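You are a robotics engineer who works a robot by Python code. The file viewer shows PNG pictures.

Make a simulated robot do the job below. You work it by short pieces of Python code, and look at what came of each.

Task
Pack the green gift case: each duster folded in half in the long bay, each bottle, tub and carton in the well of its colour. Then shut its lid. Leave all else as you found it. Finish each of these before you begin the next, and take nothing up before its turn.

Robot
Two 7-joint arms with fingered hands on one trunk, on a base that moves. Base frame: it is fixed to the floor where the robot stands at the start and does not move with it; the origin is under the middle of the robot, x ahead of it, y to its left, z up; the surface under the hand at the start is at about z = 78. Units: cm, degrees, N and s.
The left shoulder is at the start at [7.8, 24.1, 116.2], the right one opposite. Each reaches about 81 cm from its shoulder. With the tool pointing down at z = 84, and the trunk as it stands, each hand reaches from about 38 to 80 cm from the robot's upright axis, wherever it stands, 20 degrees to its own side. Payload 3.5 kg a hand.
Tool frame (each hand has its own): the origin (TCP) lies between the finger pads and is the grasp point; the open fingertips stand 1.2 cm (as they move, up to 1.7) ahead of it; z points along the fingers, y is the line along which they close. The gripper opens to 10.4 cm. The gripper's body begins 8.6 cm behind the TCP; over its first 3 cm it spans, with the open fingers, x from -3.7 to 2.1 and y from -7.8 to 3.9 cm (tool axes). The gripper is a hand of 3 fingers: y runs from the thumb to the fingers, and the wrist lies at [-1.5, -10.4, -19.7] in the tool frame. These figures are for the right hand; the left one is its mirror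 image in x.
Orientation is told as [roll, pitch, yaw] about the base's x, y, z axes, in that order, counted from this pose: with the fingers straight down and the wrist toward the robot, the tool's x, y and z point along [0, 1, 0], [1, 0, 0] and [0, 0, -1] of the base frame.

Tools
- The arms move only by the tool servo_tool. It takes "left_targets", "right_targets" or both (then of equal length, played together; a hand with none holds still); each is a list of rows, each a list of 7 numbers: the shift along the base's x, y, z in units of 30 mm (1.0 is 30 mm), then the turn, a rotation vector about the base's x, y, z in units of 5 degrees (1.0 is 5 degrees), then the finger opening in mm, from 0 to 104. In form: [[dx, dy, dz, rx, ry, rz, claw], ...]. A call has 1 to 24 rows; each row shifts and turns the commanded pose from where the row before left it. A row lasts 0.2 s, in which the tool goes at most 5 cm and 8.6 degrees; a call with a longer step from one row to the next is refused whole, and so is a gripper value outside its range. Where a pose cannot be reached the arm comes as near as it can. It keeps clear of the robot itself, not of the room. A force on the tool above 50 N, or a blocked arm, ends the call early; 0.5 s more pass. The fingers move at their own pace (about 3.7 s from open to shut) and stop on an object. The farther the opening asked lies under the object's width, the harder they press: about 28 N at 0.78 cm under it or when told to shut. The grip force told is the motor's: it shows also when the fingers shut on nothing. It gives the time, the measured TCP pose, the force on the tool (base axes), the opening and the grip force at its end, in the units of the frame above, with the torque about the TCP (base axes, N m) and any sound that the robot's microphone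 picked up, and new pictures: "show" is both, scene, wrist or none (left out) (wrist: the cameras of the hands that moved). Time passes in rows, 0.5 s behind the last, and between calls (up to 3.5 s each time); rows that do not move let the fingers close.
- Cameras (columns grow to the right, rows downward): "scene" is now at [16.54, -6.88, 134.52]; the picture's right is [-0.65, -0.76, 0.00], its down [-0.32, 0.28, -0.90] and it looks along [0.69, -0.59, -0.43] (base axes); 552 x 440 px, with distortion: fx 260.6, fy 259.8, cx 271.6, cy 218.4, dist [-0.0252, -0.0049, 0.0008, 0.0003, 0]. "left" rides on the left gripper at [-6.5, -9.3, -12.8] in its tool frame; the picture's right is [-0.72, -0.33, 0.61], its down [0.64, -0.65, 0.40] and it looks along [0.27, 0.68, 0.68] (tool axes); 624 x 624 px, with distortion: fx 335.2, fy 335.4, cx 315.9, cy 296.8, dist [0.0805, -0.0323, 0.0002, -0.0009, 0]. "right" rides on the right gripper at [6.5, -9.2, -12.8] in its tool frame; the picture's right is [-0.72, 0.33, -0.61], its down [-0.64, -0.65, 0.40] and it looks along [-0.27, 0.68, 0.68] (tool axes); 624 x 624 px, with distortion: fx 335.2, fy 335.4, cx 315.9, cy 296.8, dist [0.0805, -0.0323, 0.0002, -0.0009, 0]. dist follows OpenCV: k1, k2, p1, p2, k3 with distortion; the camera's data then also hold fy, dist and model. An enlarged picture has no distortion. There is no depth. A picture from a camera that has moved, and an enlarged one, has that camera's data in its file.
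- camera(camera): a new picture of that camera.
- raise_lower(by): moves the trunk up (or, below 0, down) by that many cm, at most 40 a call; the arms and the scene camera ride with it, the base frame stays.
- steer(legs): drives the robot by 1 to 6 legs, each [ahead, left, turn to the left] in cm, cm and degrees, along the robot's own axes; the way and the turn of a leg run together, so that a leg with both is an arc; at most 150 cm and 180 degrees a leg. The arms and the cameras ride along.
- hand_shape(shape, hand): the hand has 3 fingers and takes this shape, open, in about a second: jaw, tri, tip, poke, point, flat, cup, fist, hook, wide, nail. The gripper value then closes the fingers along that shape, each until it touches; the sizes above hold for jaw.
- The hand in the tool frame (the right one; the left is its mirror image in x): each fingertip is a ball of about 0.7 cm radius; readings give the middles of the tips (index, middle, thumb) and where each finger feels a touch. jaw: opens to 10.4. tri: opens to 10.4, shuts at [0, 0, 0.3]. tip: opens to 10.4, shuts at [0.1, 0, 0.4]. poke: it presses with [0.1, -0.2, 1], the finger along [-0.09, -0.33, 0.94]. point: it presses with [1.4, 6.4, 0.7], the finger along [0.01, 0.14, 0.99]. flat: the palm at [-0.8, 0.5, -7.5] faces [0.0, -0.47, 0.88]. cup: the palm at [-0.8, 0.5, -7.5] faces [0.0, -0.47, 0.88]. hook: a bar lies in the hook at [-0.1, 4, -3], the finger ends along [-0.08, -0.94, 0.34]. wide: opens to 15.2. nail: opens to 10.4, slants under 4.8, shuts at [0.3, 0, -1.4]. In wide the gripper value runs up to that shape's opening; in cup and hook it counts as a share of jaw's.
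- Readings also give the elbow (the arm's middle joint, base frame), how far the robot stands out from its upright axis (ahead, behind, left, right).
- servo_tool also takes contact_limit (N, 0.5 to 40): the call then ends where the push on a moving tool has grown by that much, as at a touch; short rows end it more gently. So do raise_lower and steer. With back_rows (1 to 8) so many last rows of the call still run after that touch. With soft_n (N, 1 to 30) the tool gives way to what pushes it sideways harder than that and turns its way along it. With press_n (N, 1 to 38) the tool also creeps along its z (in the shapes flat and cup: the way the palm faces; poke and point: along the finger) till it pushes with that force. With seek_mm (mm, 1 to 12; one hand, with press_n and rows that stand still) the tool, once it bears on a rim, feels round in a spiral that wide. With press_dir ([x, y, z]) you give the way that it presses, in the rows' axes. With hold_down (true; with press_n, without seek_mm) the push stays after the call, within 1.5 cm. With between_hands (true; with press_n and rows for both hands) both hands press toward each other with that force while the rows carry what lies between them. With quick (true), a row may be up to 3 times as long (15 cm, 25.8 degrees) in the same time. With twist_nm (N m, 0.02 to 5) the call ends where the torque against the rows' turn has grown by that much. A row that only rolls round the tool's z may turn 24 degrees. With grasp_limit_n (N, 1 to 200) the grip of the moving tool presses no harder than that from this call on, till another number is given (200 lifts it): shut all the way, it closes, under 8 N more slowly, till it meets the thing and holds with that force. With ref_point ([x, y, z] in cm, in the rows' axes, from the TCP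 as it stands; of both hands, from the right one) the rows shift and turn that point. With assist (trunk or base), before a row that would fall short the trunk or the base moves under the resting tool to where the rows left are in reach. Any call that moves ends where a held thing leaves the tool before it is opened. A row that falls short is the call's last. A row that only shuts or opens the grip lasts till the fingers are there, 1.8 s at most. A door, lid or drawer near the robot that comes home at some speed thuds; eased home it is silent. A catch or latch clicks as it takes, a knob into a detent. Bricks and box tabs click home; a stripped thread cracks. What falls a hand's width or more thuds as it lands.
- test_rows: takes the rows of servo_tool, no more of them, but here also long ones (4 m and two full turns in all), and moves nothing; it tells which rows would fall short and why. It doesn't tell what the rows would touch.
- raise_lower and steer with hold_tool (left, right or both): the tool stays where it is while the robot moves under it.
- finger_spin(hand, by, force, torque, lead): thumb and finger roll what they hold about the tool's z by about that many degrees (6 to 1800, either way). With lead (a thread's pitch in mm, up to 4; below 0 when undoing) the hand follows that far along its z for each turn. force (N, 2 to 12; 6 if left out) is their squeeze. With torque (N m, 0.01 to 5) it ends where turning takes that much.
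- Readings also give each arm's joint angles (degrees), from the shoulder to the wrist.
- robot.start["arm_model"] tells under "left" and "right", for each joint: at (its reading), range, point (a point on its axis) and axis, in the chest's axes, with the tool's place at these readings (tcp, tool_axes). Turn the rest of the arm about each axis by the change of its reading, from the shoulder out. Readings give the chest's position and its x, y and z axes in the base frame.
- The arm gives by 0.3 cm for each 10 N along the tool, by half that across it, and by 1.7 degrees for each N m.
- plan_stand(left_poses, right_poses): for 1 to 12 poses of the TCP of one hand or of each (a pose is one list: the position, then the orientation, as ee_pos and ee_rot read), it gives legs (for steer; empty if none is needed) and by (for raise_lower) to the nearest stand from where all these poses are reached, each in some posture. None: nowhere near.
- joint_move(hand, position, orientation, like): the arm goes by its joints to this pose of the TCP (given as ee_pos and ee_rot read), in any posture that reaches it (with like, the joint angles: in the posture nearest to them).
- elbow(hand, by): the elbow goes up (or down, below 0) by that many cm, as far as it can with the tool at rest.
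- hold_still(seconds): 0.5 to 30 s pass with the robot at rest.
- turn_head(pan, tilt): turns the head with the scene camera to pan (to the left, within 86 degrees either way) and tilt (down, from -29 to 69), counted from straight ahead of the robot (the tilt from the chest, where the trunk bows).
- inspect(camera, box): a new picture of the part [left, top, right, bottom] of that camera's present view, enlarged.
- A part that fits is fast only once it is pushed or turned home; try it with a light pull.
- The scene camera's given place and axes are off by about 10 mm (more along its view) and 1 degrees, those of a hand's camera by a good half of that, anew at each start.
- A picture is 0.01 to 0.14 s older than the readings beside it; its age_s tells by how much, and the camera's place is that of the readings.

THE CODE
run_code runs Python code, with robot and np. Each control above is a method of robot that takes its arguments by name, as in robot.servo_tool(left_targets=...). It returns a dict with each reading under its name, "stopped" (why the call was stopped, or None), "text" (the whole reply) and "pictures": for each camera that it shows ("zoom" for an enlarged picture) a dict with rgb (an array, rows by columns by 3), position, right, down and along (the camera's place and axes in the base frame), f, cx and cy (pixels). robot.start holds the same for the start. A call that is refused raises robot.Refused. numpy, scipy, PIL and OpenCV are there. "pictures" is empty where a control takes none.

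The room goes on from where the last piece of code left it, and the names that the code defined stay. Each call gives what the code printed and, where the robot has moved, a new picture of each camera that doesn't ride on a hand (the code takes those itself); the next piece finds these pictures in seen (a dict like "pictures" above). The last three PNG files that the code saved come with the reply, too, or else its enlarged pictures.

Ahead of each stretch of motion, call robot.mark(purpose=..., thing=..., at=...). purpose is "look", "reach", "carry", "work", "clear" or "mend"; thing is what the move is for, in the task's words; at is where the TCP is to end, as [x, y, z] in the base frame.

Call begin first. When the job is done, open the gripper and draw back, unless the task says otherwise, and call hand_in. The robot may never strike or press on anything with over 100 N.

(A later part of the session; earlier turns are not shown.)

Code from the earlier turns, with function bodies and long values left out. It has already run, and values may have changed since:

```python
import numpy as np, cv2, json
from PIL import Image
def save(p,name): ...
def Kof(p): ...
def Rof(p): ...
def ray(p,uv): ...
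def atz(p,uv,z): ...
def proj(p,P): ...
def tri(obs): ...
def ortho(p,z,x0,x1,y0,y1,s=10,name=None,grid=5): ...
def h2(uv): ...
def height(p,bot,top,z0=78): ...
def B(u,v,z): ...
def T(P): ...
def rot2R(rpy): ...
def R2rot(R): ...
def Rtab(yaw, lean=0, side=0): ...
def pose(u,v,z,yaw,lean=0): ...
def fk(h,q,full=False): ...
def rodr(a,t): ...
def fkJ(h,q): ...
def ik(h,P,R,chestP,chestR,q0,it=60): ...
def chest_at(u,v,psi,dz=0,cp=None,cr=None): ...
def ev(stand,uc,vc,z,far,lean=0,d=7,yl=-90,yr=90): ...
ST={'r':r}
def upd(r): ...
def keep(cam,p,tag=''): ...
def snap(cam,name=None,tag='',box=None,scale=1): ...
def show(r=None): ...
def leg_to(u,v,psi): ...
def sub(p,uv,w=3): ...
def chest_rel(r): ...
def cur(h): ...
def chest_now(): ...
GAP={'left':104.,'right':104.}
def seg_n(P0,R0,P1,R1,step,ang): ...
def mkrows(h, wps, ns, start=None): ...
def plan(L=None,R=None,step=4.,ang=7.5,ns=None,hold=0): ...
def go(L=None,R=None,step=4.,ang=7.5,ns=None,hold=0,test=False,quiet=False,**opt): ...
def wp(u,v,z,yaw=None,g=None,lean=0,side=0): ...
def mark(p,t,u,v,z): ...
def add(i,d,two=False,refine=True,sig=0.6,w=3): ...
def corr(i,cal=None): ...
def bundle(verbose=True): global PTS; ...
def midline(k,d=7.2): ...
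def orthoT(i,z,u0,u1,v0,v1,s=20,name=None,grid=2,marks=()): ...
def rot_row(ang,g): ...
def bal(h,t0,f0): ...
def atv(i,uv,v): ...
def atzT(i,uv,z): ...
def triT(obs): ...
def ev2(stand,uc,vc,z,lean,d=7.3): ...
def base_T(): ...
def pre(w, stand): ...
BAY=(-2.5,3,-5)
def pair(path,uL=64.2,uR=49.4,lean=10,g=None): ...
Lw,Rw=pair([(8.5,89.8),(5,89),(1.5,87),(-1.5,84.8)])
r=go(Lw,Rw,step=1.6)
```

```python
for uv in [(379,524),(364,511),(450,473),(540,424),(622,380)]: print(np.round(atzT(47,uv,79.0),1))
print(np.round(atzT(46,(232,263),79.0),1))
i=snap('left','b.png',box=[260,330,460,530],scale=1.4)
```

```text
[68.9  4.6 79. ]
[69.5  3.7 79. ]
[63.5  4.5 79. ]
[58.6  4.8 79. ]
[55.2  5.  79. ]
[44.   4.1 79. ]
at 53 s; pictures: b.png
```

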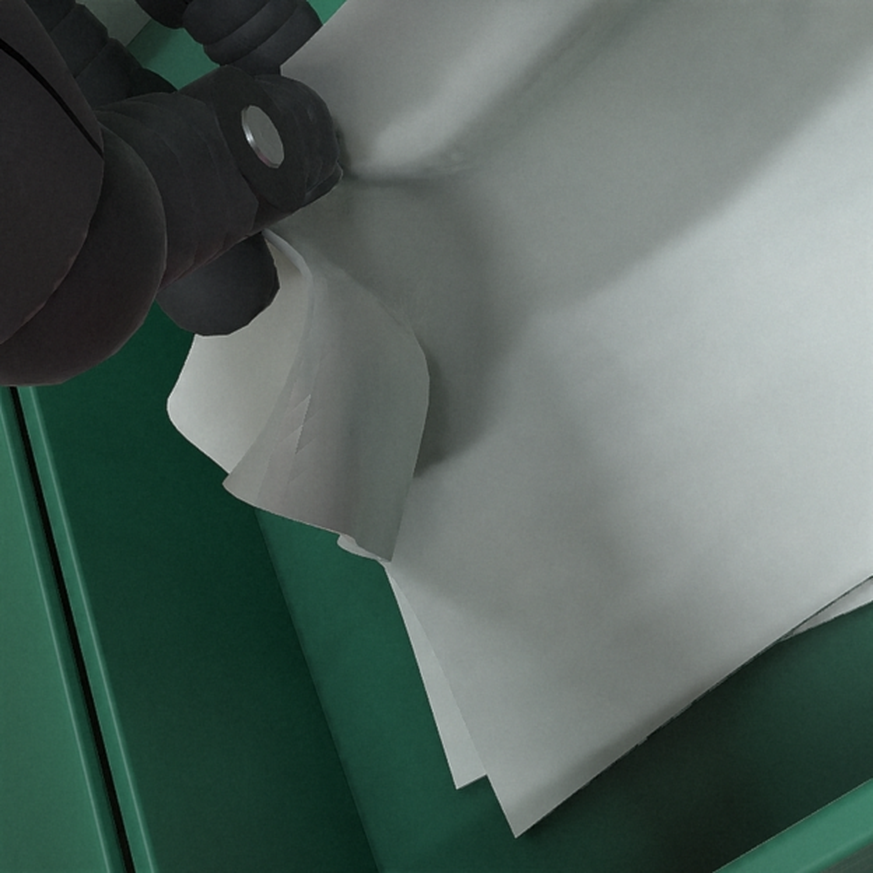

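```python
Lw=[wp(64.2,-4.2,82.6,-98,None,12),wp(64.2,-6.3,80.8,-104,None,13)]; Rw=[wp(49.3,-4.2,82.6,90,None,10),wp(49.3,-6.3,80.8,90,None,10)]
rr=go(Lw,Rw,step=1.4,test=True)
if 'every row' in rr['text']:
    r=go(Lw,Rw,step=1.4,contact_limit=6)
    print(snap('right','c.png'),snap('left','b.png'),snap('scene','a.png',box=[110,110,310,290],scale=1.6))
```

```text
5 rows; every row is in reach
left fingertips at the last pose, as now bent (base frame): [[57.5, -27.6, 80.3], [60.0, -26.5, 81.3], [58.4, -26.7, 80.9]]
right fingertips at the last pose, as now bent (base frame): [[44.5, -20.9, 80.4], [46.0, -21.4, 80.7], [44.4, -22.5, 80.6]]
t 56.0 stopped: None | base [-2.7  3. ] -5.3 chest [  7.2   2.  106.4]
  left [64.29 -6.31 80.78] rpy [  12.4    3.  -103.9] F [-0.8 -0.8 -0.1] gap 0.08 grip 28.1 q [95, -3, -70, 32, 95, -68, -75]
  right [49.33 -6.24 80.78] rpy [-10.1  -0.1  90.1] F [0.4 0.4 0.8] gap 0.59 grip 15.6 q [97, 36, -89, 102, 95, -51, -37]
  > left joints allow a turn about the tool's z of: [0.0, -100.0]
  > right joints allow a turn about the tool's z of: [180.0, -150.0]
50 51 52
at 56 s; pictures: scene, c.png, b.png, a.png
```

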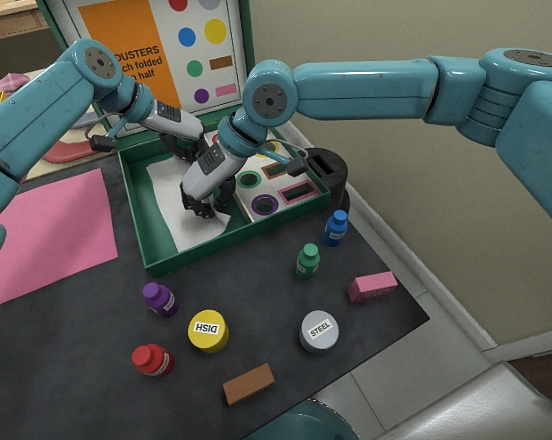

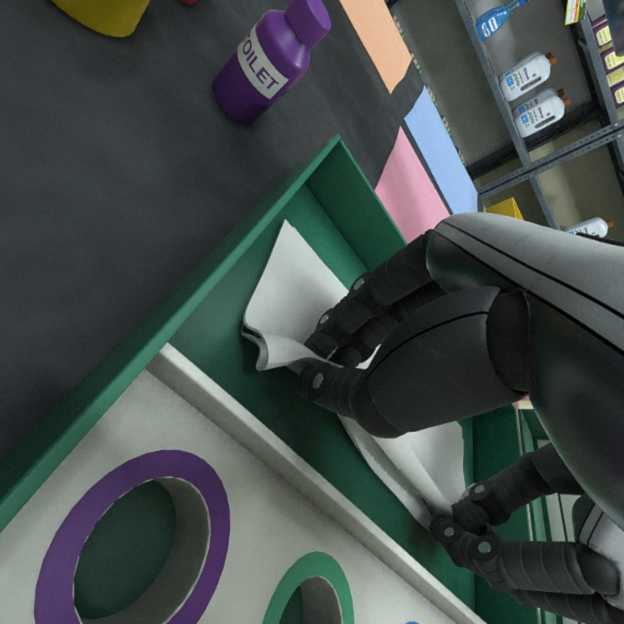

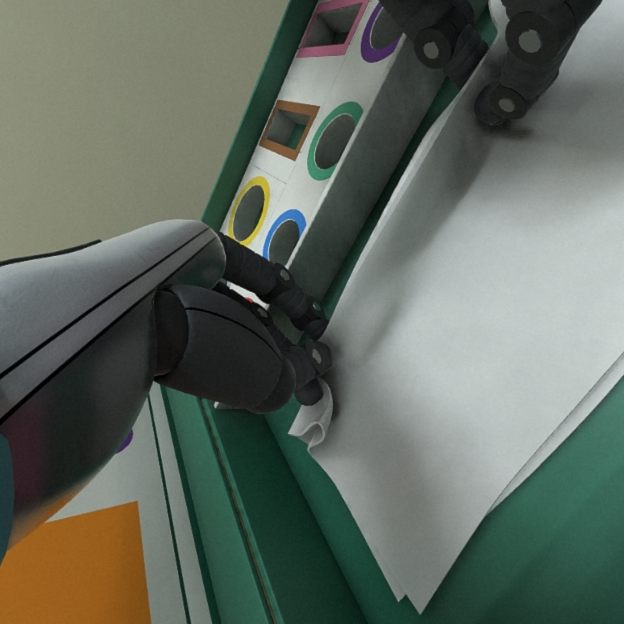

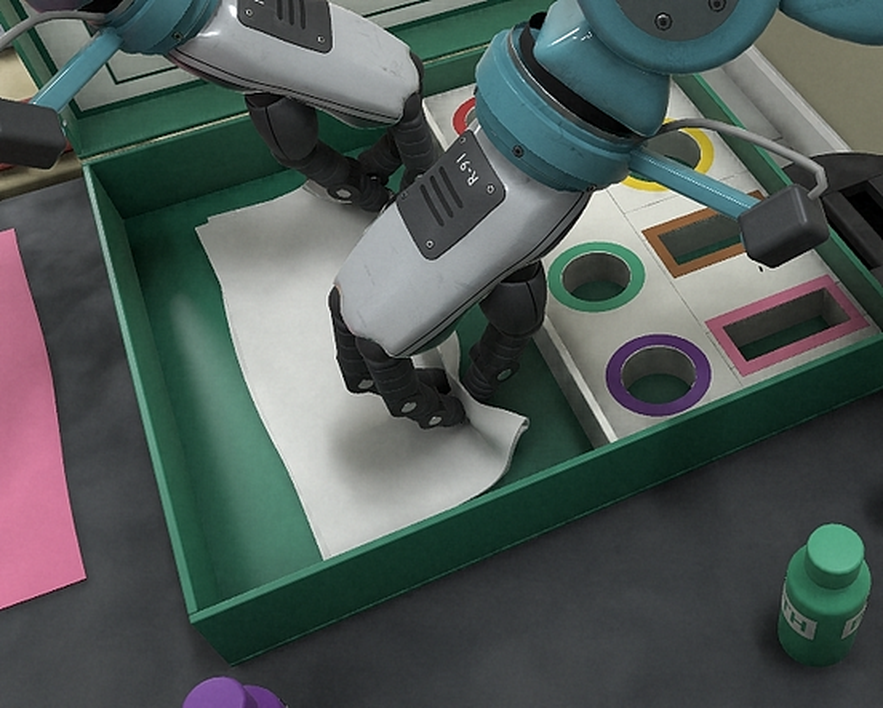

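```python
mark('clear','white duster',64,2,90)
r=go([wp(64.3,-6.3,80.8,None,22)],[wp(49.3,-6.25,80.8,None,22)],ns=[2],quiet=True)
Lw=[wp(64.2,-6.9,82.6,-102,22,13),wp(64.2,-6.6,86,-98,30,13),wp(64.5,2,90,-90,50,12)]; Rw=[wp(49.3,-6.9,82.6,90,22,10),wp(49.3,-6.6,86,90,30,10),wp(50,2,90,90,50,12)]
r=go(Lw,Rw,step=[1,2,3])
print(snap('right','c.png'),snap('left','b.png'),snap('scene','a.png',box=[110,110,310,290],scale=1.6))
```

```text
t 59.6 stopped: None | base [-2.7  3. ] -5.3 chest [  7.1   2.  106.5]
  left [64.49  2.05 89.97] rpy [ 12.1   0.1 -90. ] F [-0.6 -1.  -0.6] gap 4.84 grip 0.1 q [102, 20, -75, 63, 98, -67, -49]
  right [49.94  1.98 90.03] rpy [-11.6   0.1  89.5] F [-0.2  0.   0.1] gap 4.84 grip 0.1 q [108, 22, -86, 96, 96, -57, -25]
  > left joints allow a turn about the tool's z of: [30.0, -90.0]
  > right joints allow a turn about the tool's z of: [190.0, -140.0]
53 54 55
at 60 s; pictures: scene, c.png, b.png, a.png
```

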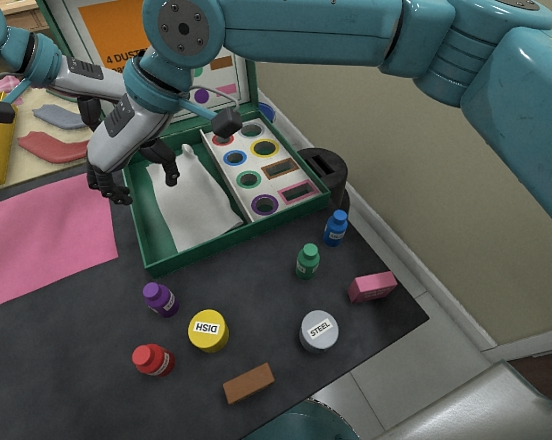

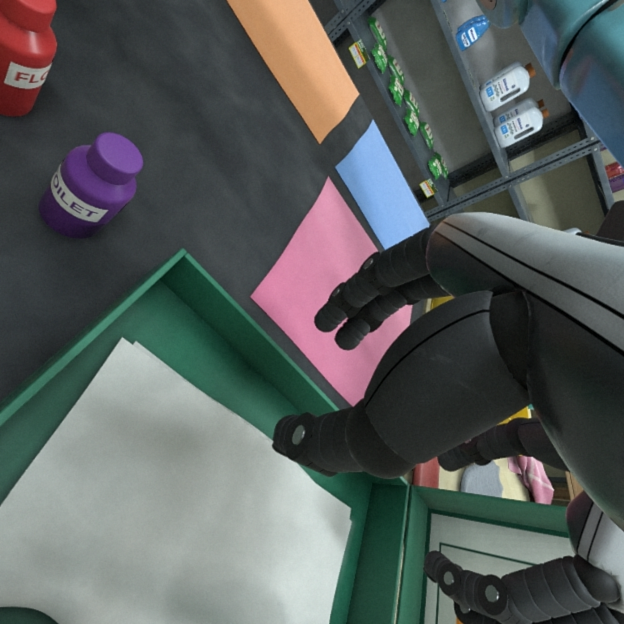

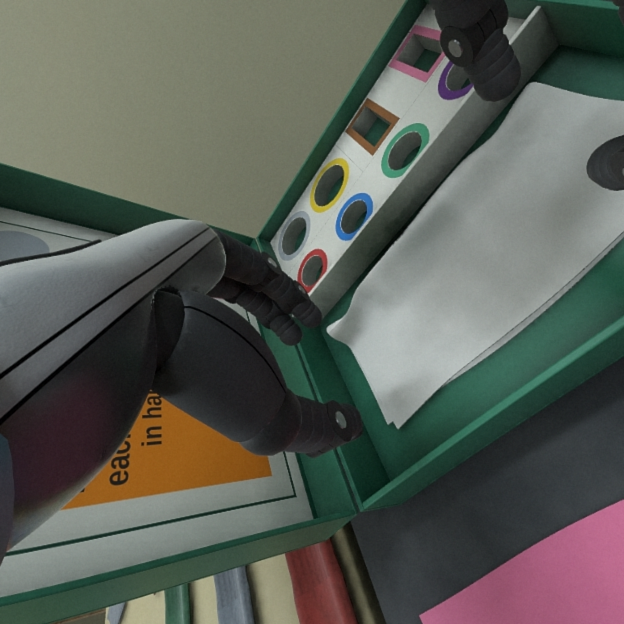

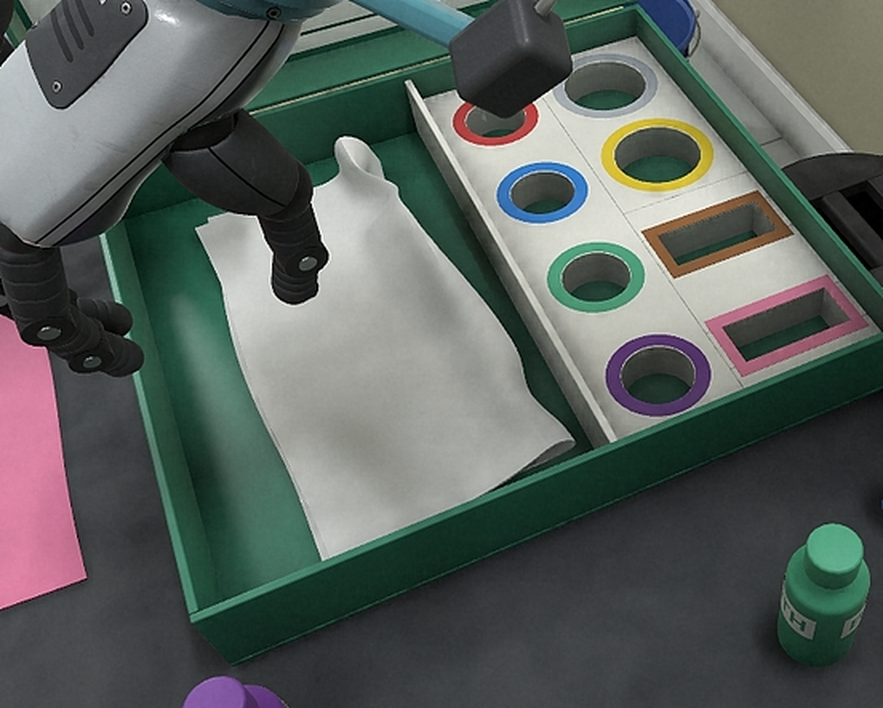

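```python
i=snap('left','b.png',box=[290,250,470,430],scale=1.3)
im=np.hstack([orthoT(54,79,40,74,-13,9,22),orthoT(55,79,40,74,-13,9,22)]); Image.fromarray(im).save('a.png')
print(triT([(54,(328,329)),(55,(346/1.6,137/1.6))]))
```

```text
(array([68.53, -6.66, 81.79]), array([0.05, 0.05]))
at 60 s; pictures: b.png, a.png
```

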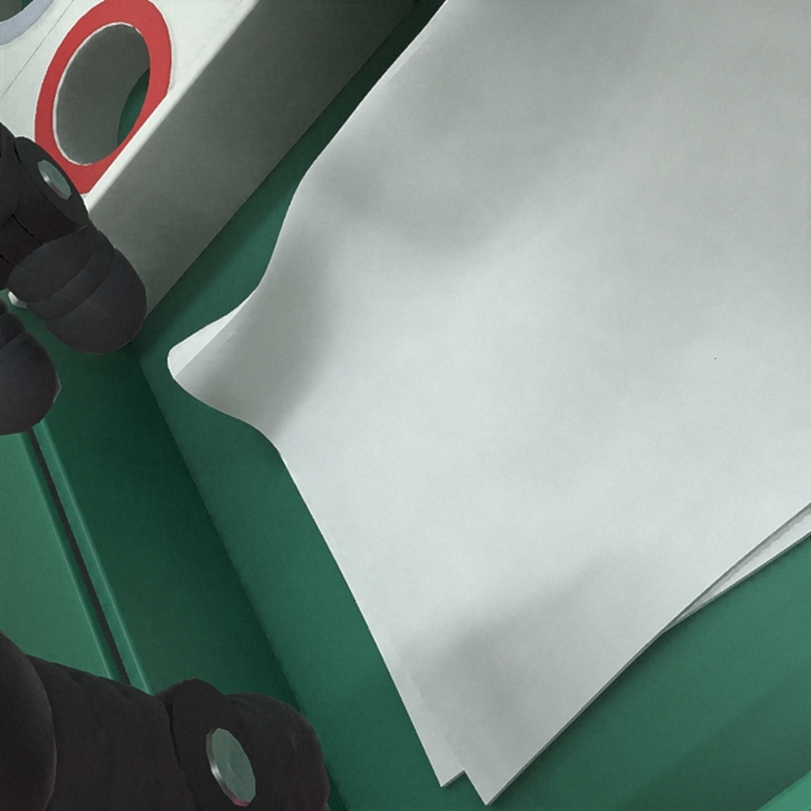

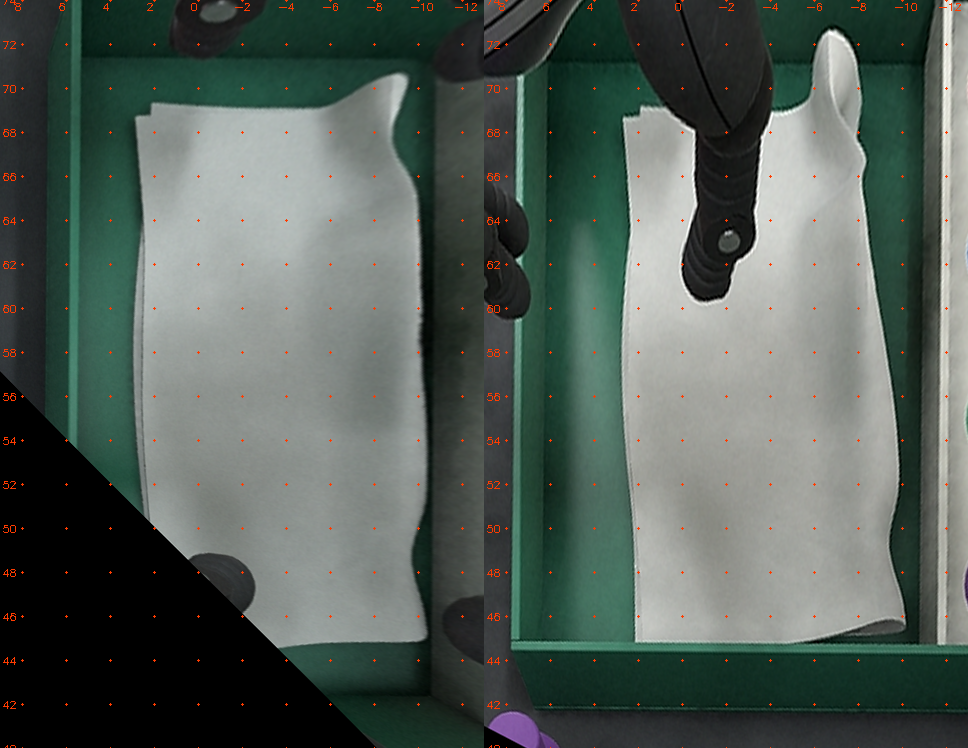

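```python
mark('mend','white duster',67.3,-5.2,80.7)
Lw=[wp(66.8,0.3,84,-86,None,16),wp(67.3,-1.0,81.0,-85,None,17),wp(67.3,-5.1,80.8,-85,None,17),wp(66.5,-4.6,85,-86,None,16),wp(66,2,89,-88,50,14)]
rr=go(Lw,step=[3,1.6,1.2,2.5,3],test=True)
if 'every row' in rr['text']:
    r=go(Lw,step=[3,1.6,1.2,2.5,3])
    print(snap('left','b.png'),snap('scene','a.png',box=[110,110,310,290],scale=1.6))
```

```text
15 rows; every row is in reach
left fingertips at the last pose, as now bent (base frame): [[61.7, -22.5, 88.5], [63.3, -23.0, 88.9], [64.1, -16.5, 88.7]]
t 63.0 stopped: None | base [-2.7  3. ] -5.3 chest [  7.1   2.  106.5]
  left [66.04  1.93 88.99] rpy [ 14.   -0.3 -88.2] F [-0.6 -1.  -0.7] gap 4.84 grip 0.1 q [101, 19, -75, 61, 97, -64, -50]
  right [49.96  1.93 89.98] rpy [-11.6   0.   89.6] F [-0.6 -0.1  0.3] gap 4.84 grip 0.1 q [107, 22, -86, 96, 96, -57, -25]
  > left joints allow a turn about the tool's z of: [20.0, -90.0]
57 58
at 63 s; pictures: scene, b.png, a.png
```

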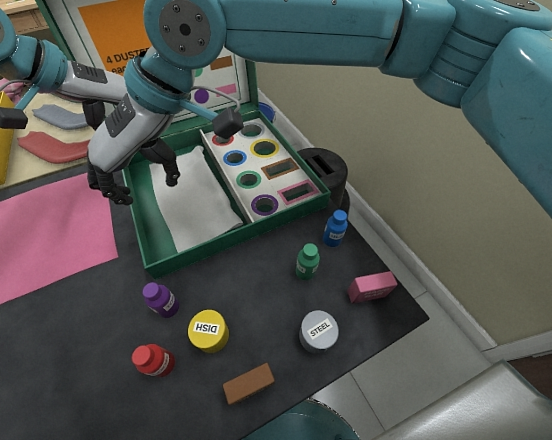

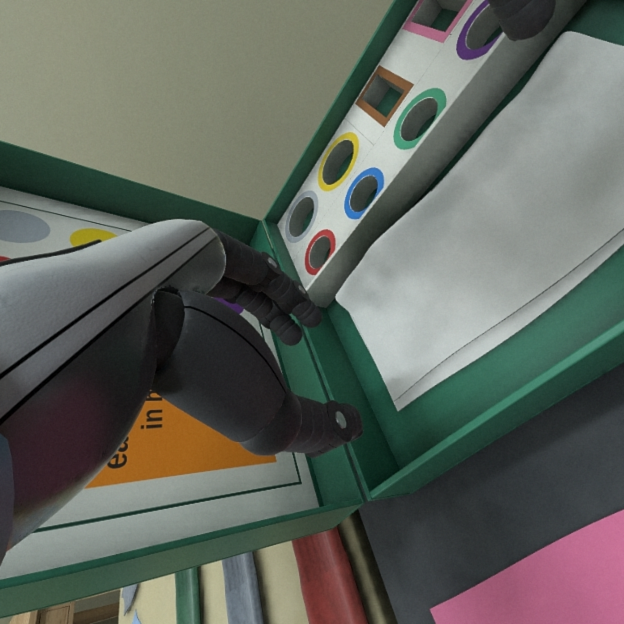

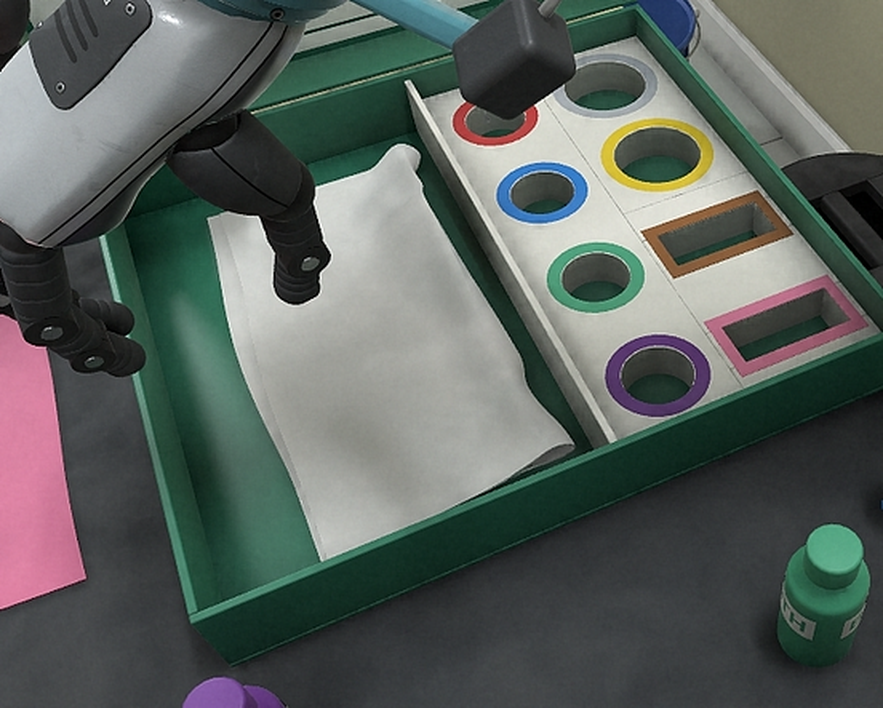

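```python
for st in [(-2.2,21,-5),(-2.2,23,-8),(-2.2,26,-8),(-2.2,26,-10)]:
    for lean in (8,12,16):
        print(st,lean,ev2(st,61.7,24.3,79,lean,8.3))
for st in [(-2.2,40,-5),(-2.2,42,0),(-2.2,42,-5),(-4,43,-5),(-2.2,40,3)]:
    for lean in (12,16,20):
        print(st,lean,ev2(st,61.9,51.7,79,lean,8),round(np.hypot(19.3-st[0],63.7-st[1]),1))
for st in [(-2.5,3,-5),(-2.5,3,-8)]:
    for lean in (10,14): print(st,lean,ev2(st,56.8,-6,81,lean,8.3))
```

```text
(-2.2, 21, -5) 8 [(4, 15, 0.0), (10, 77, 0.0)]
(-2.2, 21, -5) 12 [(13, 36, 0.0), (11, 81, 0.0)]
(-2.2, 21, -5) 16 [(18, 46, 0.0), (13, 85, 0.0)]
(-2.2, 23, -8) 8 [(13, 32, 0.0), (8, 74, 0.0)]
(-2.2, 23, -8) 12 [(18, 43, 0.0), (10, 79, 0.0)]
(-2.2, 23, -8) 16 [(22, 52, 0.0), (11, 83, 0.0)]
(-2.2, 26, -8) 8 [(6, 24, 0.0), (13, 78, 0.0)]
(-2.2, 26, -8) 12 [(13, 39, 0.0), (15, 82, 0.0)]
(-2.2, 26, -8) 16 [(17, 48, 0.0), (16, 86, 0.0)]
(-2.2, 26, -10) 8 [(14, 35, 0.0), (9, 74, 0.0)]
(-2.2, 26, -10) 12 [(19, 45, 0.0), (11, 79, 0.0)]
(-2.2, 26, -10) 16 [(22, 53, 0.0), (13, 83, 0.0)]
(-2.2, 40, -5) 12 [(25, 43, 0.0), (-5, 65, 0.0)] 32.0
(-2.2, 40, -5) 16 [(29, 51, 0.0), (-3, 70, 0.0)] 32.0
(-2.2, 40, -5) 20 [(32, 58, 0.0), (-2, 74, 0.0)] 32.0
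(-2.2, 42, 0) 12 [(4, 16, 0.0), (8, 78, 0.0)] 30.5
(-2.2, 42, 0) 16 [(14, 36, 0.0), (9, 82, 0.0)] 30.5
(-2.2, 42, 0) 20 [(18, 46, 0.0), (10, 86, 0.0)] 30.5
(-2.2, 42, -5) 12 [(23, 42, 0.0), (-1, 69, 0.0)] 30.5
(-2.2, 42, -5) 16 [(27, 51, 0.0), (1, 74, 0.0)] 30.5
(-2.2, 42, -5) 20 [(30, 58, 0.0), (2, 78, 0.0)] 30.5
(-4, 43, -5) 12 [(12, 22, 0.0), (-1, 65, 0.0)] 31.2
(-4, 43, -5) 16 [(20, 38, 0.0), (1, 70, 0.0)] 31.2
(-4, 43, -5) 20 [(24, 47, 0.0), (2, 74, 0.0)] 31.2
(-2.2, 40, 3) 12 [(0, 11, 0.8), (9, 80, 0.0)] 32.0
(-2.2, 40, 3) 16 [(5, 20, 0.0), (10, 83, 0.0)] 32.0
(-2.2, 40, 3) 20 [(12, 37, 0.0), (11, 87, 0.0)] 32.0
(-2.5, 3, -5) 10 [(3, 41, 0.0), (36, 103, 0.0)]
(-2.5, 3, -5) 14 [(6, 50, 0.0), (37, 107, 0.0)]
(-2.5, 3, -8) 10 [(10, 50, 0.0), (31, 100, 0.0)]
(-2.5, 3, -8) 14 [(13, 57, 0.0), (32, 103, 0.0)]
at 63 s; pictures: none, as the robot has not moved
```

```python
a,b,an=midline('p',8.3); print(a,b,an)
mark('reach','pink duster',*a,79.3)
r=upd(robot.steer(legs=[leg_to(-2.3,22,-7)])); show(); i0=keep('scene',r['pictures']['scene'])
r=go([wp(*a,83.5,-90+an,52,12,0)],[wp(*b,83.5,90+an,52,0,-0.4)],step=2.5,grasp_limit_n=16)
iL=snap('left'); iR=snap('right'); print(iL,iR)
ms=[PTS['p'+k] for k in('FL','FR','NL','NR')]
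im=np.hstack([orthoT(iL,78.3,46,78,9,40,17,marks=ms),orthoT(iR,78.3,46,78,9,40,17,marks=ms)]); Image.fromarray(im).save('a.png')
```

```text
[70.01680667 24.43090103] [53.4183022  24.20807984] 0.7691022281812242
t 64.8 stopped: None | base [-2.  22.2] -7.1 chest [  7.4  20.7 106.5]
  left [66.29 18.74 89.01] rpy [ 14.   -0.3 -90. ] F [-1.1 -0.7 -0.4] gap 4.84 grip 0.1 q [101, 19, -75, 61, 97, -64, -50]
  right [50.23 19.26 90.03] rpy [-11.6   0.1  87.8] F [-0.1 -0.   0.5] gap 4.84 grip 0.1 q [108, 22, -86, 96, 96, -57, -25]
t 66.1 stopped: None | base [-2.  22.2] -7.1 chest [  7.4  20.7 106.5]
  left [69.94 24.45 83.44] rpy [ 11.8  -0.2 -89.2] F [-0.9 -0.8 -0.3] gap 5.11 grip 0.1 q [96, 18, -72, 45, 100, -66, -66]
  right [53.38 24.23 83.48] rpy [ 0.   0.2 90.7] F [ 0.  -0.1  0.3] gap 5.03 grip 0.0 q [99, 5, -84, 66, 105, -63, -42]
  > left joints allow a turn about the tool's z of: [10.0, -90.0]
  > right joints allow a turn about the tool's z of: [150.0, -30.0]
60 61
at 66 s; pictures: scene, a.png
```

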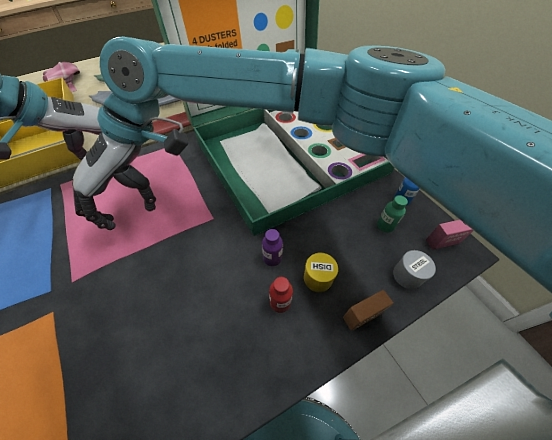

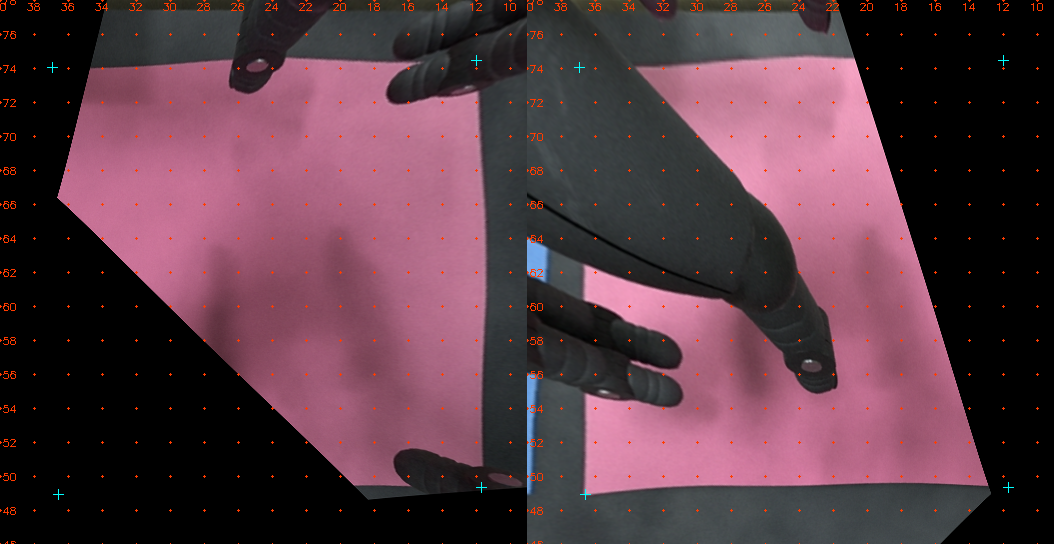

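```python
def tare(): return {h:(T(ST['r'][h+'_ft_torque']),T(ST['r'][h+'_wrist_force'])) for h in('left','right')}
def cen(h,tr):
    r=ST['r']; t=T(r[h+'_ft_torque'])-tr[h][0]; f=T(r[h+'_wrist_force'])-tr[h][1]; cv=(t[0]*100-1.1*f[1])/f[2]
    print(h,'F',np.round(f,1),'centre v',round(cv,2),r[h+'_fingertips']); return cv
def still(g): return [0,0,0,0,0,0,float(g)]
r=go([wp(*a,79.55,-90+an,52,12,0)],[wp(*b,79.5,90+an,52,0,-0.4)],step=1.4,quiet=True); tr=tare(); show()
r=upd(robot.servo_tool(left_targets=[still(52)]*6,right_targets=[still(52)]*6,press_n=12,press_dir=[0,0,-1])); show(); cen('left',tr); cen('right',tr)
```

```text
t 68.2 stopped: None | base [-2.1 21.7] -7.2 chest [  7.4  20.7 106.5]
  left [70.06 24.28 79.61] rpy [ 12.2  -0.1 -89.2] F [-1.  -0.4 -0.8] gap 5.11 grip 0.0 q [92, 16, -71, 42, 99, -63, -69]
  right [53.45 24.22 79.5 ] rpy [-0.1  0.2 90.6] F [-0.  -0.2  0.8] gap 5.03 grip 0.0 q [96, 5, -87, 65, 105, -60, -45]
  > left joints allow a turn about the tool's z of: [10.0, -90.0]
  > right joints allow a turn about the tool's z of: [150.0, -30.0]
t 69.9 stopped: None | base [-2.1 21.7] -7.2 chest [  7.3  20.7 106.5]
  left [70.07 24.23 79.29] rpy [ 12.4  -1.1 -89.2] F [-1.5  1.4 13.4] gap 5.11 grip 0.0 q [91, 16, -70, 42, 100, -62, -71]
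  right [53.46 24.25 79.22] rpy [-0.3 -0.1 90.5] F [ 0.5 -2.1 10.9] gap 5.23 grip 0.1 q [95, 4, -87, 64, 105, -59, -46]
  > left_touch: [[-0.98, 3.37, 1.2], -, [-0.35, -3.74, 1.21]]
  > right_touch: [[0.98, 3.48, 1.18], -, -]
  > left joints allow a turn about the tool's z of: [10.0, -90.0]
  > right joints allow a turn about the tool's z of: [150.0, -30.0]
left F [-0.5  1.7 14.2] centre v -0.73 [[-0.58, 3.23, 0.36], [1.06, 3.31, 0.4], [0.02, -3.45, 0.36]]
right F [ 0.5 -1.8 10.1] centre v 3.24 [[0.57, 3.32, 0.43], [-1.07, 3.38, 0.4], [0.03, -3.36, 0.22]]
at 70 s; pictures: scene
```

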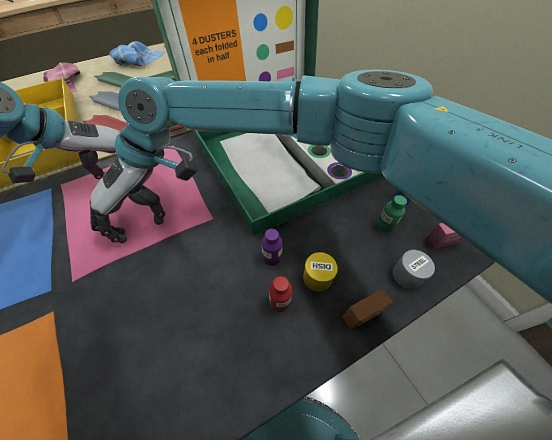

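```python
r=upd(robot.servo_tool(right_targets=[rot_row(1.1,52)]+[still(52)]*2,press_n=12,press_dir=[0,0,-1])); show(); cen('left',tr); cen('right',tr)
```

```text
t 71.0 stopped: None | base [-2.1 21.7] -7.2 chest [  7.2  20.7 106.5]
  left [70.07 24.31 79.3 ] rpy [ 12.4  -1.  -89.1] F [-1.4  2.2 12. ] gap 5.15 grip 0.1 q [91, 16, -70, 42, 100, -62, -71]
  right [53.4  24.28 79.25] rpy [-0.3 -0.4 90.7] F [-0.2 -0.9 12.6] gap 5.26 grip 0.0 q [95, 5, -86, 64, 105, -59, -46]
  > left_touch: [[-0.97, 3.38, 1.17], -, -]
  > right joints allow a turn about the tool's z of: [150.0, -30.0]
left F [-0.3  2.5 12.8] centre v -1.98 [[-0.58, 3.23, 0.36], [1.06, 3.31, 0.4], [0.02, -3.45, 0.36]]
right F [-0.2 -0.7 11.8] centre v -2.34 [[0.67, 3.3, 0.37], [-1.19, 3.37, 0.38], [0.01, -3.41, 0.32]]
at 71 s; pictures: scene
```

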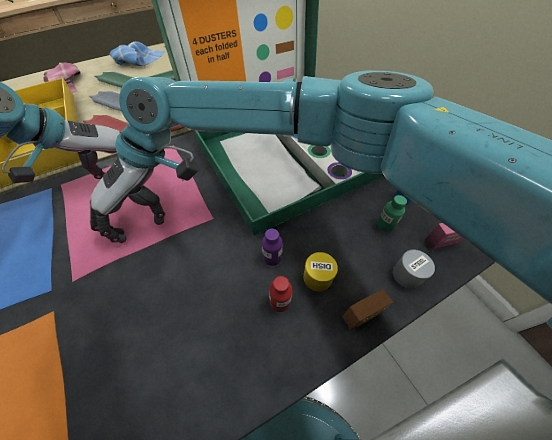

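```python
mark('work','pink duster',*a,79.2)
r=upd(robot.servo_tool(left_targets=[rot_row(-0.35,52)]+[still(26)]*3,right_targets=[rot_row(-0.45,52)]+[still(26)]*3,press_n=12,press_dir=[0,0,-1])); GAP.update(left=26.,right=26.); show(); cen('left',tr); cen('right',tr)
print(snap('right','c.png'),snap('left','b.png'))
```

```text
t 72.6 stopped: stopped in row 2 (left hand): the held thing left the tool; the commanded pose is now the measured one | base [-2.1 21.7] -7.1 chest [  7.4  20.7 106.5]
  left [70.06 23.96 79.11] rpy [ 12.5  -1.4 -89.2] F [-1.  -1.2 -0.6] gap 1.76 grip 16.0 q [91, 17, -70, 43, 99, -62, -70]
  right [53.54 24.01 79.12] rpy [-0.4  0.7 90.7] F [-0.1  0.1  1.4] gap 2.18 grip 15.9 q [95, 5, -87, 65, 104, -60, -45]
  > left joints allow a turn about the tool's z of: [10.0, -90.0]
  > right joints allow a turn about the tool's z of: [150.0, -30.0]
  > stopped in row 2 (left hand): the held thing left the tool; the commanded pose is now the measured one
left F [ 0.1 -0.8  0.2] centre v 51.95 [[-0.49, 0.78, 0.11], [1.12, 1.22, 0.16], [-0.07, -0.31, -0.18]]
right F [-0.1  0.3  0.6] centre v -7.86 [[0.43, 0.91, 0.11], [-1.04, 1.57, 0.19], [0.09, -0.47, -0.2]]
62 63
at 73 s; pictures: scene, c.png, b.png
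```

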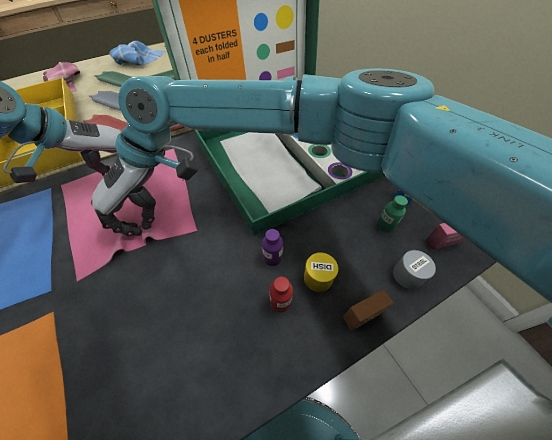

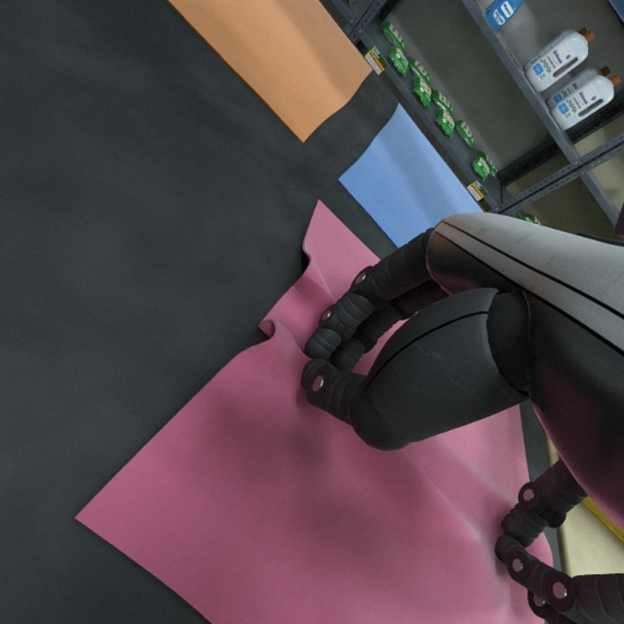

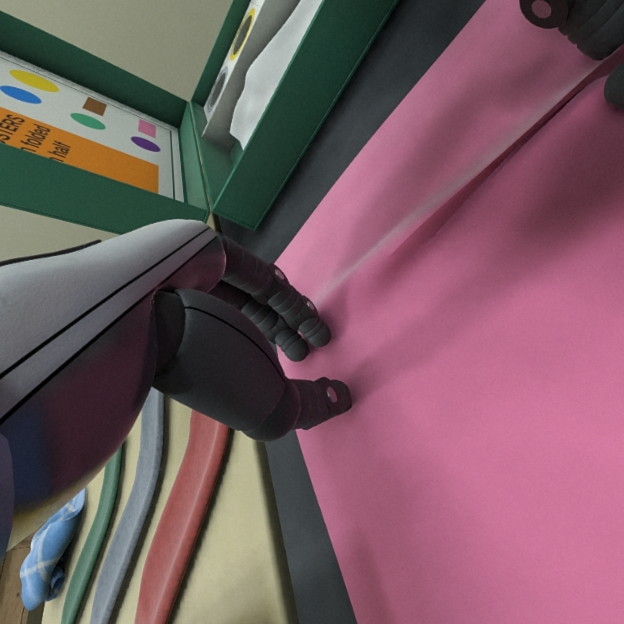

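```python
rr=robot.camera(camera='left'); print(rr['text'][:1500])
i=snap('right','c.png',box=[220,250,420,450],scale=1.3)
i=snap('scene',box=[50,130,220,290]); 
im=np.hstack([orthoT(63,78.3,46,78,9,40,17,marks=ms),orthoT(62,78.3,46,78,9,40,17,marks=ms)]); Image.fromarray(im).save('a.png')
orthoT(i,78.3,46,78,9,40,25,'b.png',marks=ms);
```

```text
taken
at 74 s; pictures: c.png, a.png, b.png
```

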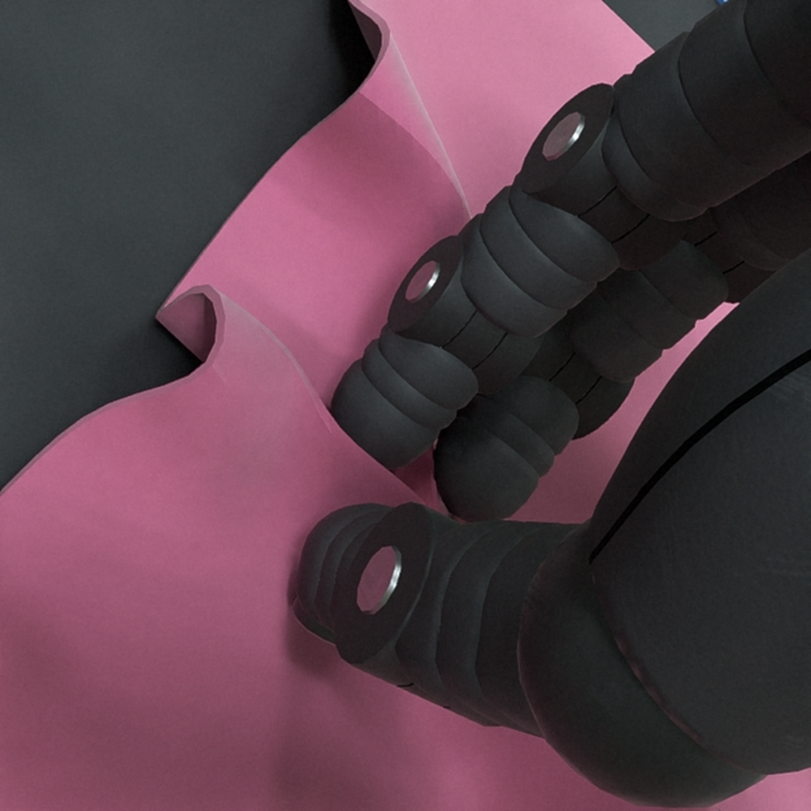

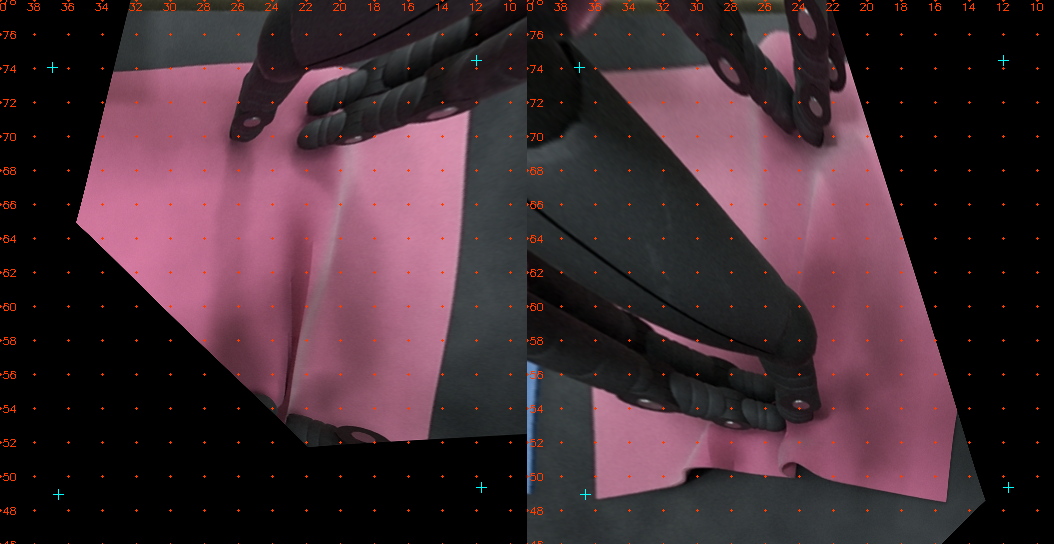

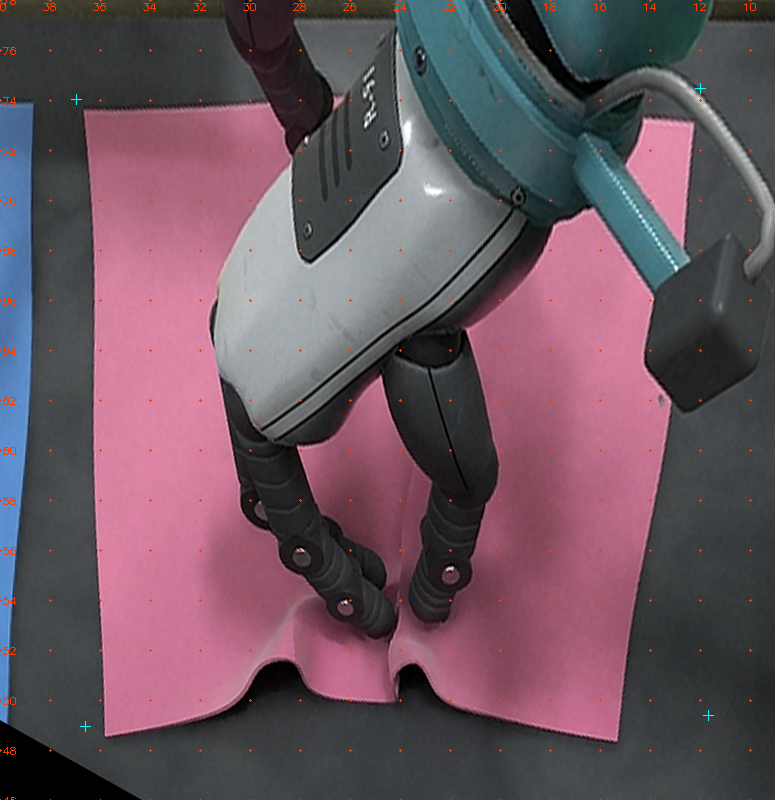

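```python
mark('mend','pink duster',70,23.9,79.3)
r=go([wp(70,23.95,81,-89.2,26,12,0),wp(70,23.9,81.3,-89.2,56,12,-0.2)],[wp(53.6,24.1,79.9,90.7,26,0,0),wp(54.8,25,81.6,90.7,56,0,0.2)],ns=[2,6],grasp_limit_n=7)
i=snap('scene',box=[50,130,220,290]); iL=snap('left'); iR=snap('right')
im=np.hstack([orthoT(iL,78.3,46,78,9,40,17,marks=ms),orthoT(iR,78.3,46,78,9,40,17,marks=ms)]); Image.fromarray(im).save('a.png')
orthoT(i,78.3,46,78,9,40,25,'b.png',marks=ms);
```

```text
t 75.6 stopped: None | base [-2.1 21.7] -7.2 chest [  7.4  20.7 106.5]
  left [70.06 23.87 81.27] rpy [ 12.   -0.3 -89.2] F [-0.9 -1.  -0.5] gap 5.54 grip 0.1 q [94, 16, -70, 43, 98, -64, -68]
  right [54.79 25.   81.49] rpy [ 0.2 -0.1 90.7] F [-0.   0.1 -0.1] gap 5.58 grip 0.1 q [97, 1, -84, 58, 106, -63, -47]
  > left joints allow a turn about the tool's z of: [10.0, -80.0]
  > right joints allow a turn about the tool's z of: [140.0, -20.0]
at 76 s; pictures: scene, a.png, b.png
```

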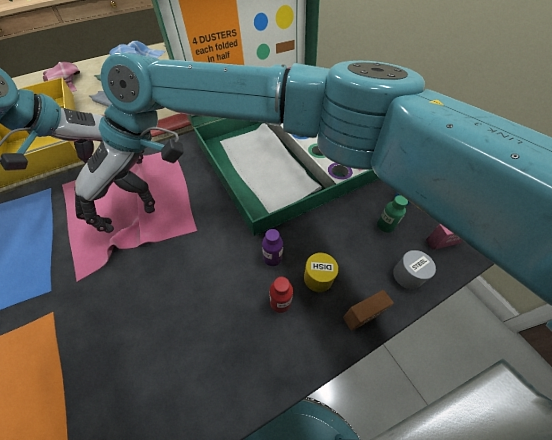

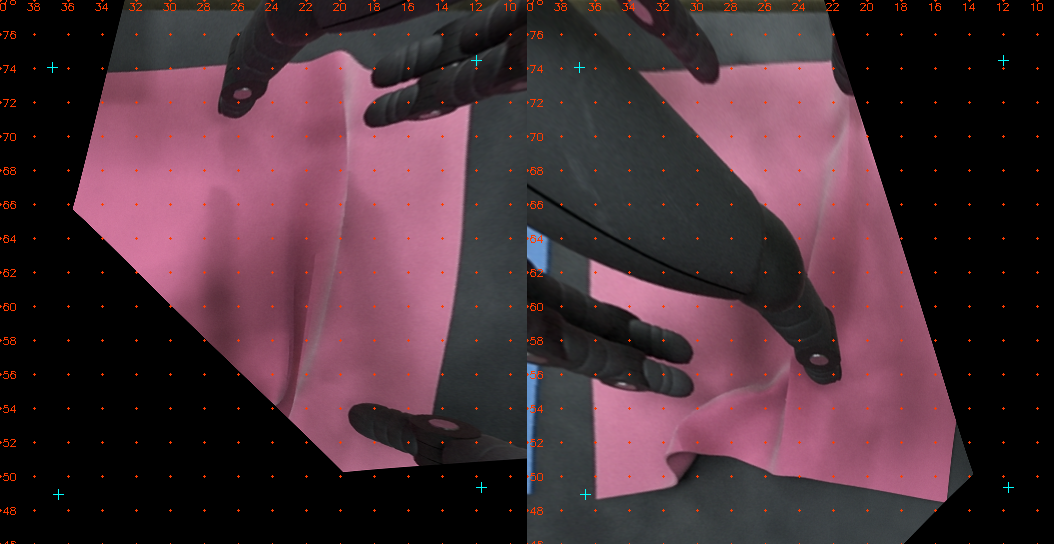

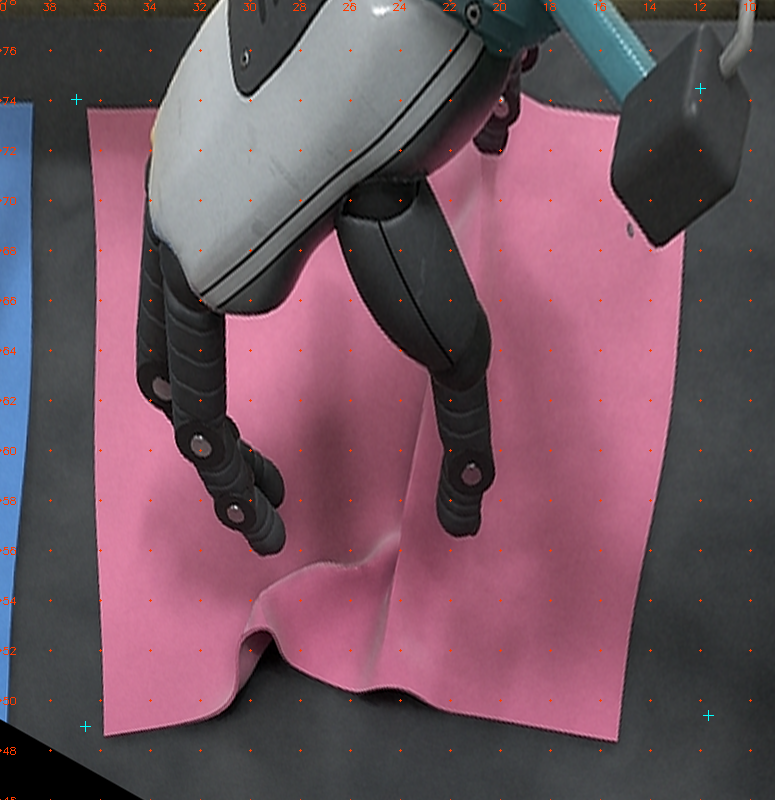

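```python
r=go([wp(70,23.9,81,-89.2,56,12,-0.3),wp(70,23.9,79.55,-89.2,56,12,-0.3)],[wp(56,25.15,81,90.7,56,0,0.2),wp(56,25.15,79.5,90.7,56,0,0.2)],ns=[2,2],quiet=True); tr=tare(); show()
def press(gl,gr,n,F=10,al=0,ar=0,**kw):
    k={}
    if gl is not None: k['left_targets']=[rot_row(al,gl)]+[still(gl)]*(n-1); GAP['left']=float(gl)
    if gr is not None: k['right_targets']=[rot_row(ar,gr)]+[still(gr)]*(n-1); GAP['right']=float(gr)
    r=upd(robot.servo_tool(**k,press_n=F,press_dir=[0,0,-1],**kw))
    print('t',r['clock'],r['stopped'],'z',r['left_ee_pos'][2],r['right_ee_pos'][2],'gap',r['left_finger_gap'],r['right_finger_gap'],'grip',r['left_finger_force'],r['right_finger_force'])
    return cen('left',tr),cen('right',tr)
cl,cr_=press(56,56,6)
```

```text
t 76.9 stopped: None | base [-2.1 21.7] -7.2 chest [  7.4  20.7 106.5]
  left [70.05 23.86 79.54] rpy [ 11.9  -0.3 -89.2] F [-1.  -0.7 -0.1] gap 5.54 grip 0.0 q [92, 16, -70, 41, 98, -63, -70]
  right [56.09 25.11 79.54] rpy [-0.1 -0.5 90.7] F [-0.2  0.3  0.7] gap 5.58 grip 0.1 q [94, -2, -83, 51, 106, -63, -53]
  > left joints allow a turn about the tool's z of: [10.0, -80.0]
  > right joints allow a turn about the tool's z of: [140.0, -10.0]
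t 78.6 None z 79.26 79.26 gap 5.54 5.85 grip 0.0 1.1
left F [ 0.6  1.7 10. ] centre v -1.65 [[-0.58, 3.36, 0.46], [1.11, 3.47, 0.4], [0.04, -3.54, 0.28]]
right F [ 0.4 -1.4  9.3] centre v -2.46 [[0.62, 3.49, 0.4], [-1.04, 3.49, 0.4], [0.05, -3.65, 0.39]]
at 79 s; pictures: scene
```

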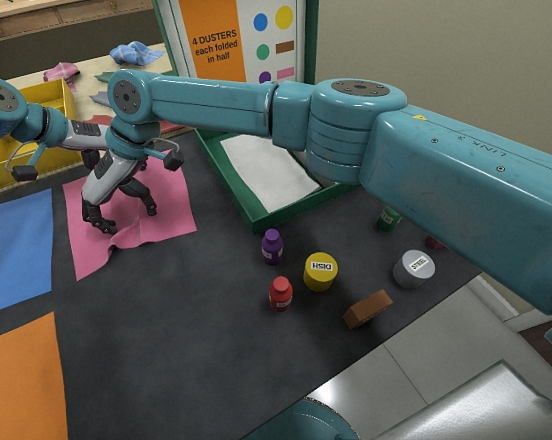

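```python
mark('work','pink duster',70,23.9,79.2)
for g in (46,36):
    cl,cr_=press(g,g,2,al=float(np.clip(0.2*cl,-.6,.6)),ar=float(np.clip(0.2*cr_,-.6,.6)))
print(snap('right','c.png'),snap('left','b.png'))
```

```text
t 79.5 None z 79.24 79.2 gap 4.56 4.49 grip 5.8 5.2
left F [-0.6 -0.1  9.4] centre v 0.64 [[-0.47, 3.13, 0.43], [1.17, 3.03, 0.28], [-0.02, -2.63, 0.23]]
right F [ 1.6 -0.2  7.5] centre v 3.14 [[0.62, 2.79, 0.38], [-1.09, 2.79, 0.38], [0.04, -2.85, 0.14]]
t 80.4 None z 79.22 79.17 gap 3.47 3.39 grip 3.2 2.2
left F [ 0.3 -3.   8.8] centre v -2.41 [[-0.49, 2.48, 0.36], [1.11, 2.36, 0.34], [-0.05, -1.83, 0.26]]
right F [-1.1 -2.7  9.6] centre v -1.89 [[0.52, 1.98, 0.31], [-1.11, 2.16, 0.29], [0.02, -2.34, 0.13]]
69 70
at 80 s; pictures: scene, c.png, b.png
```

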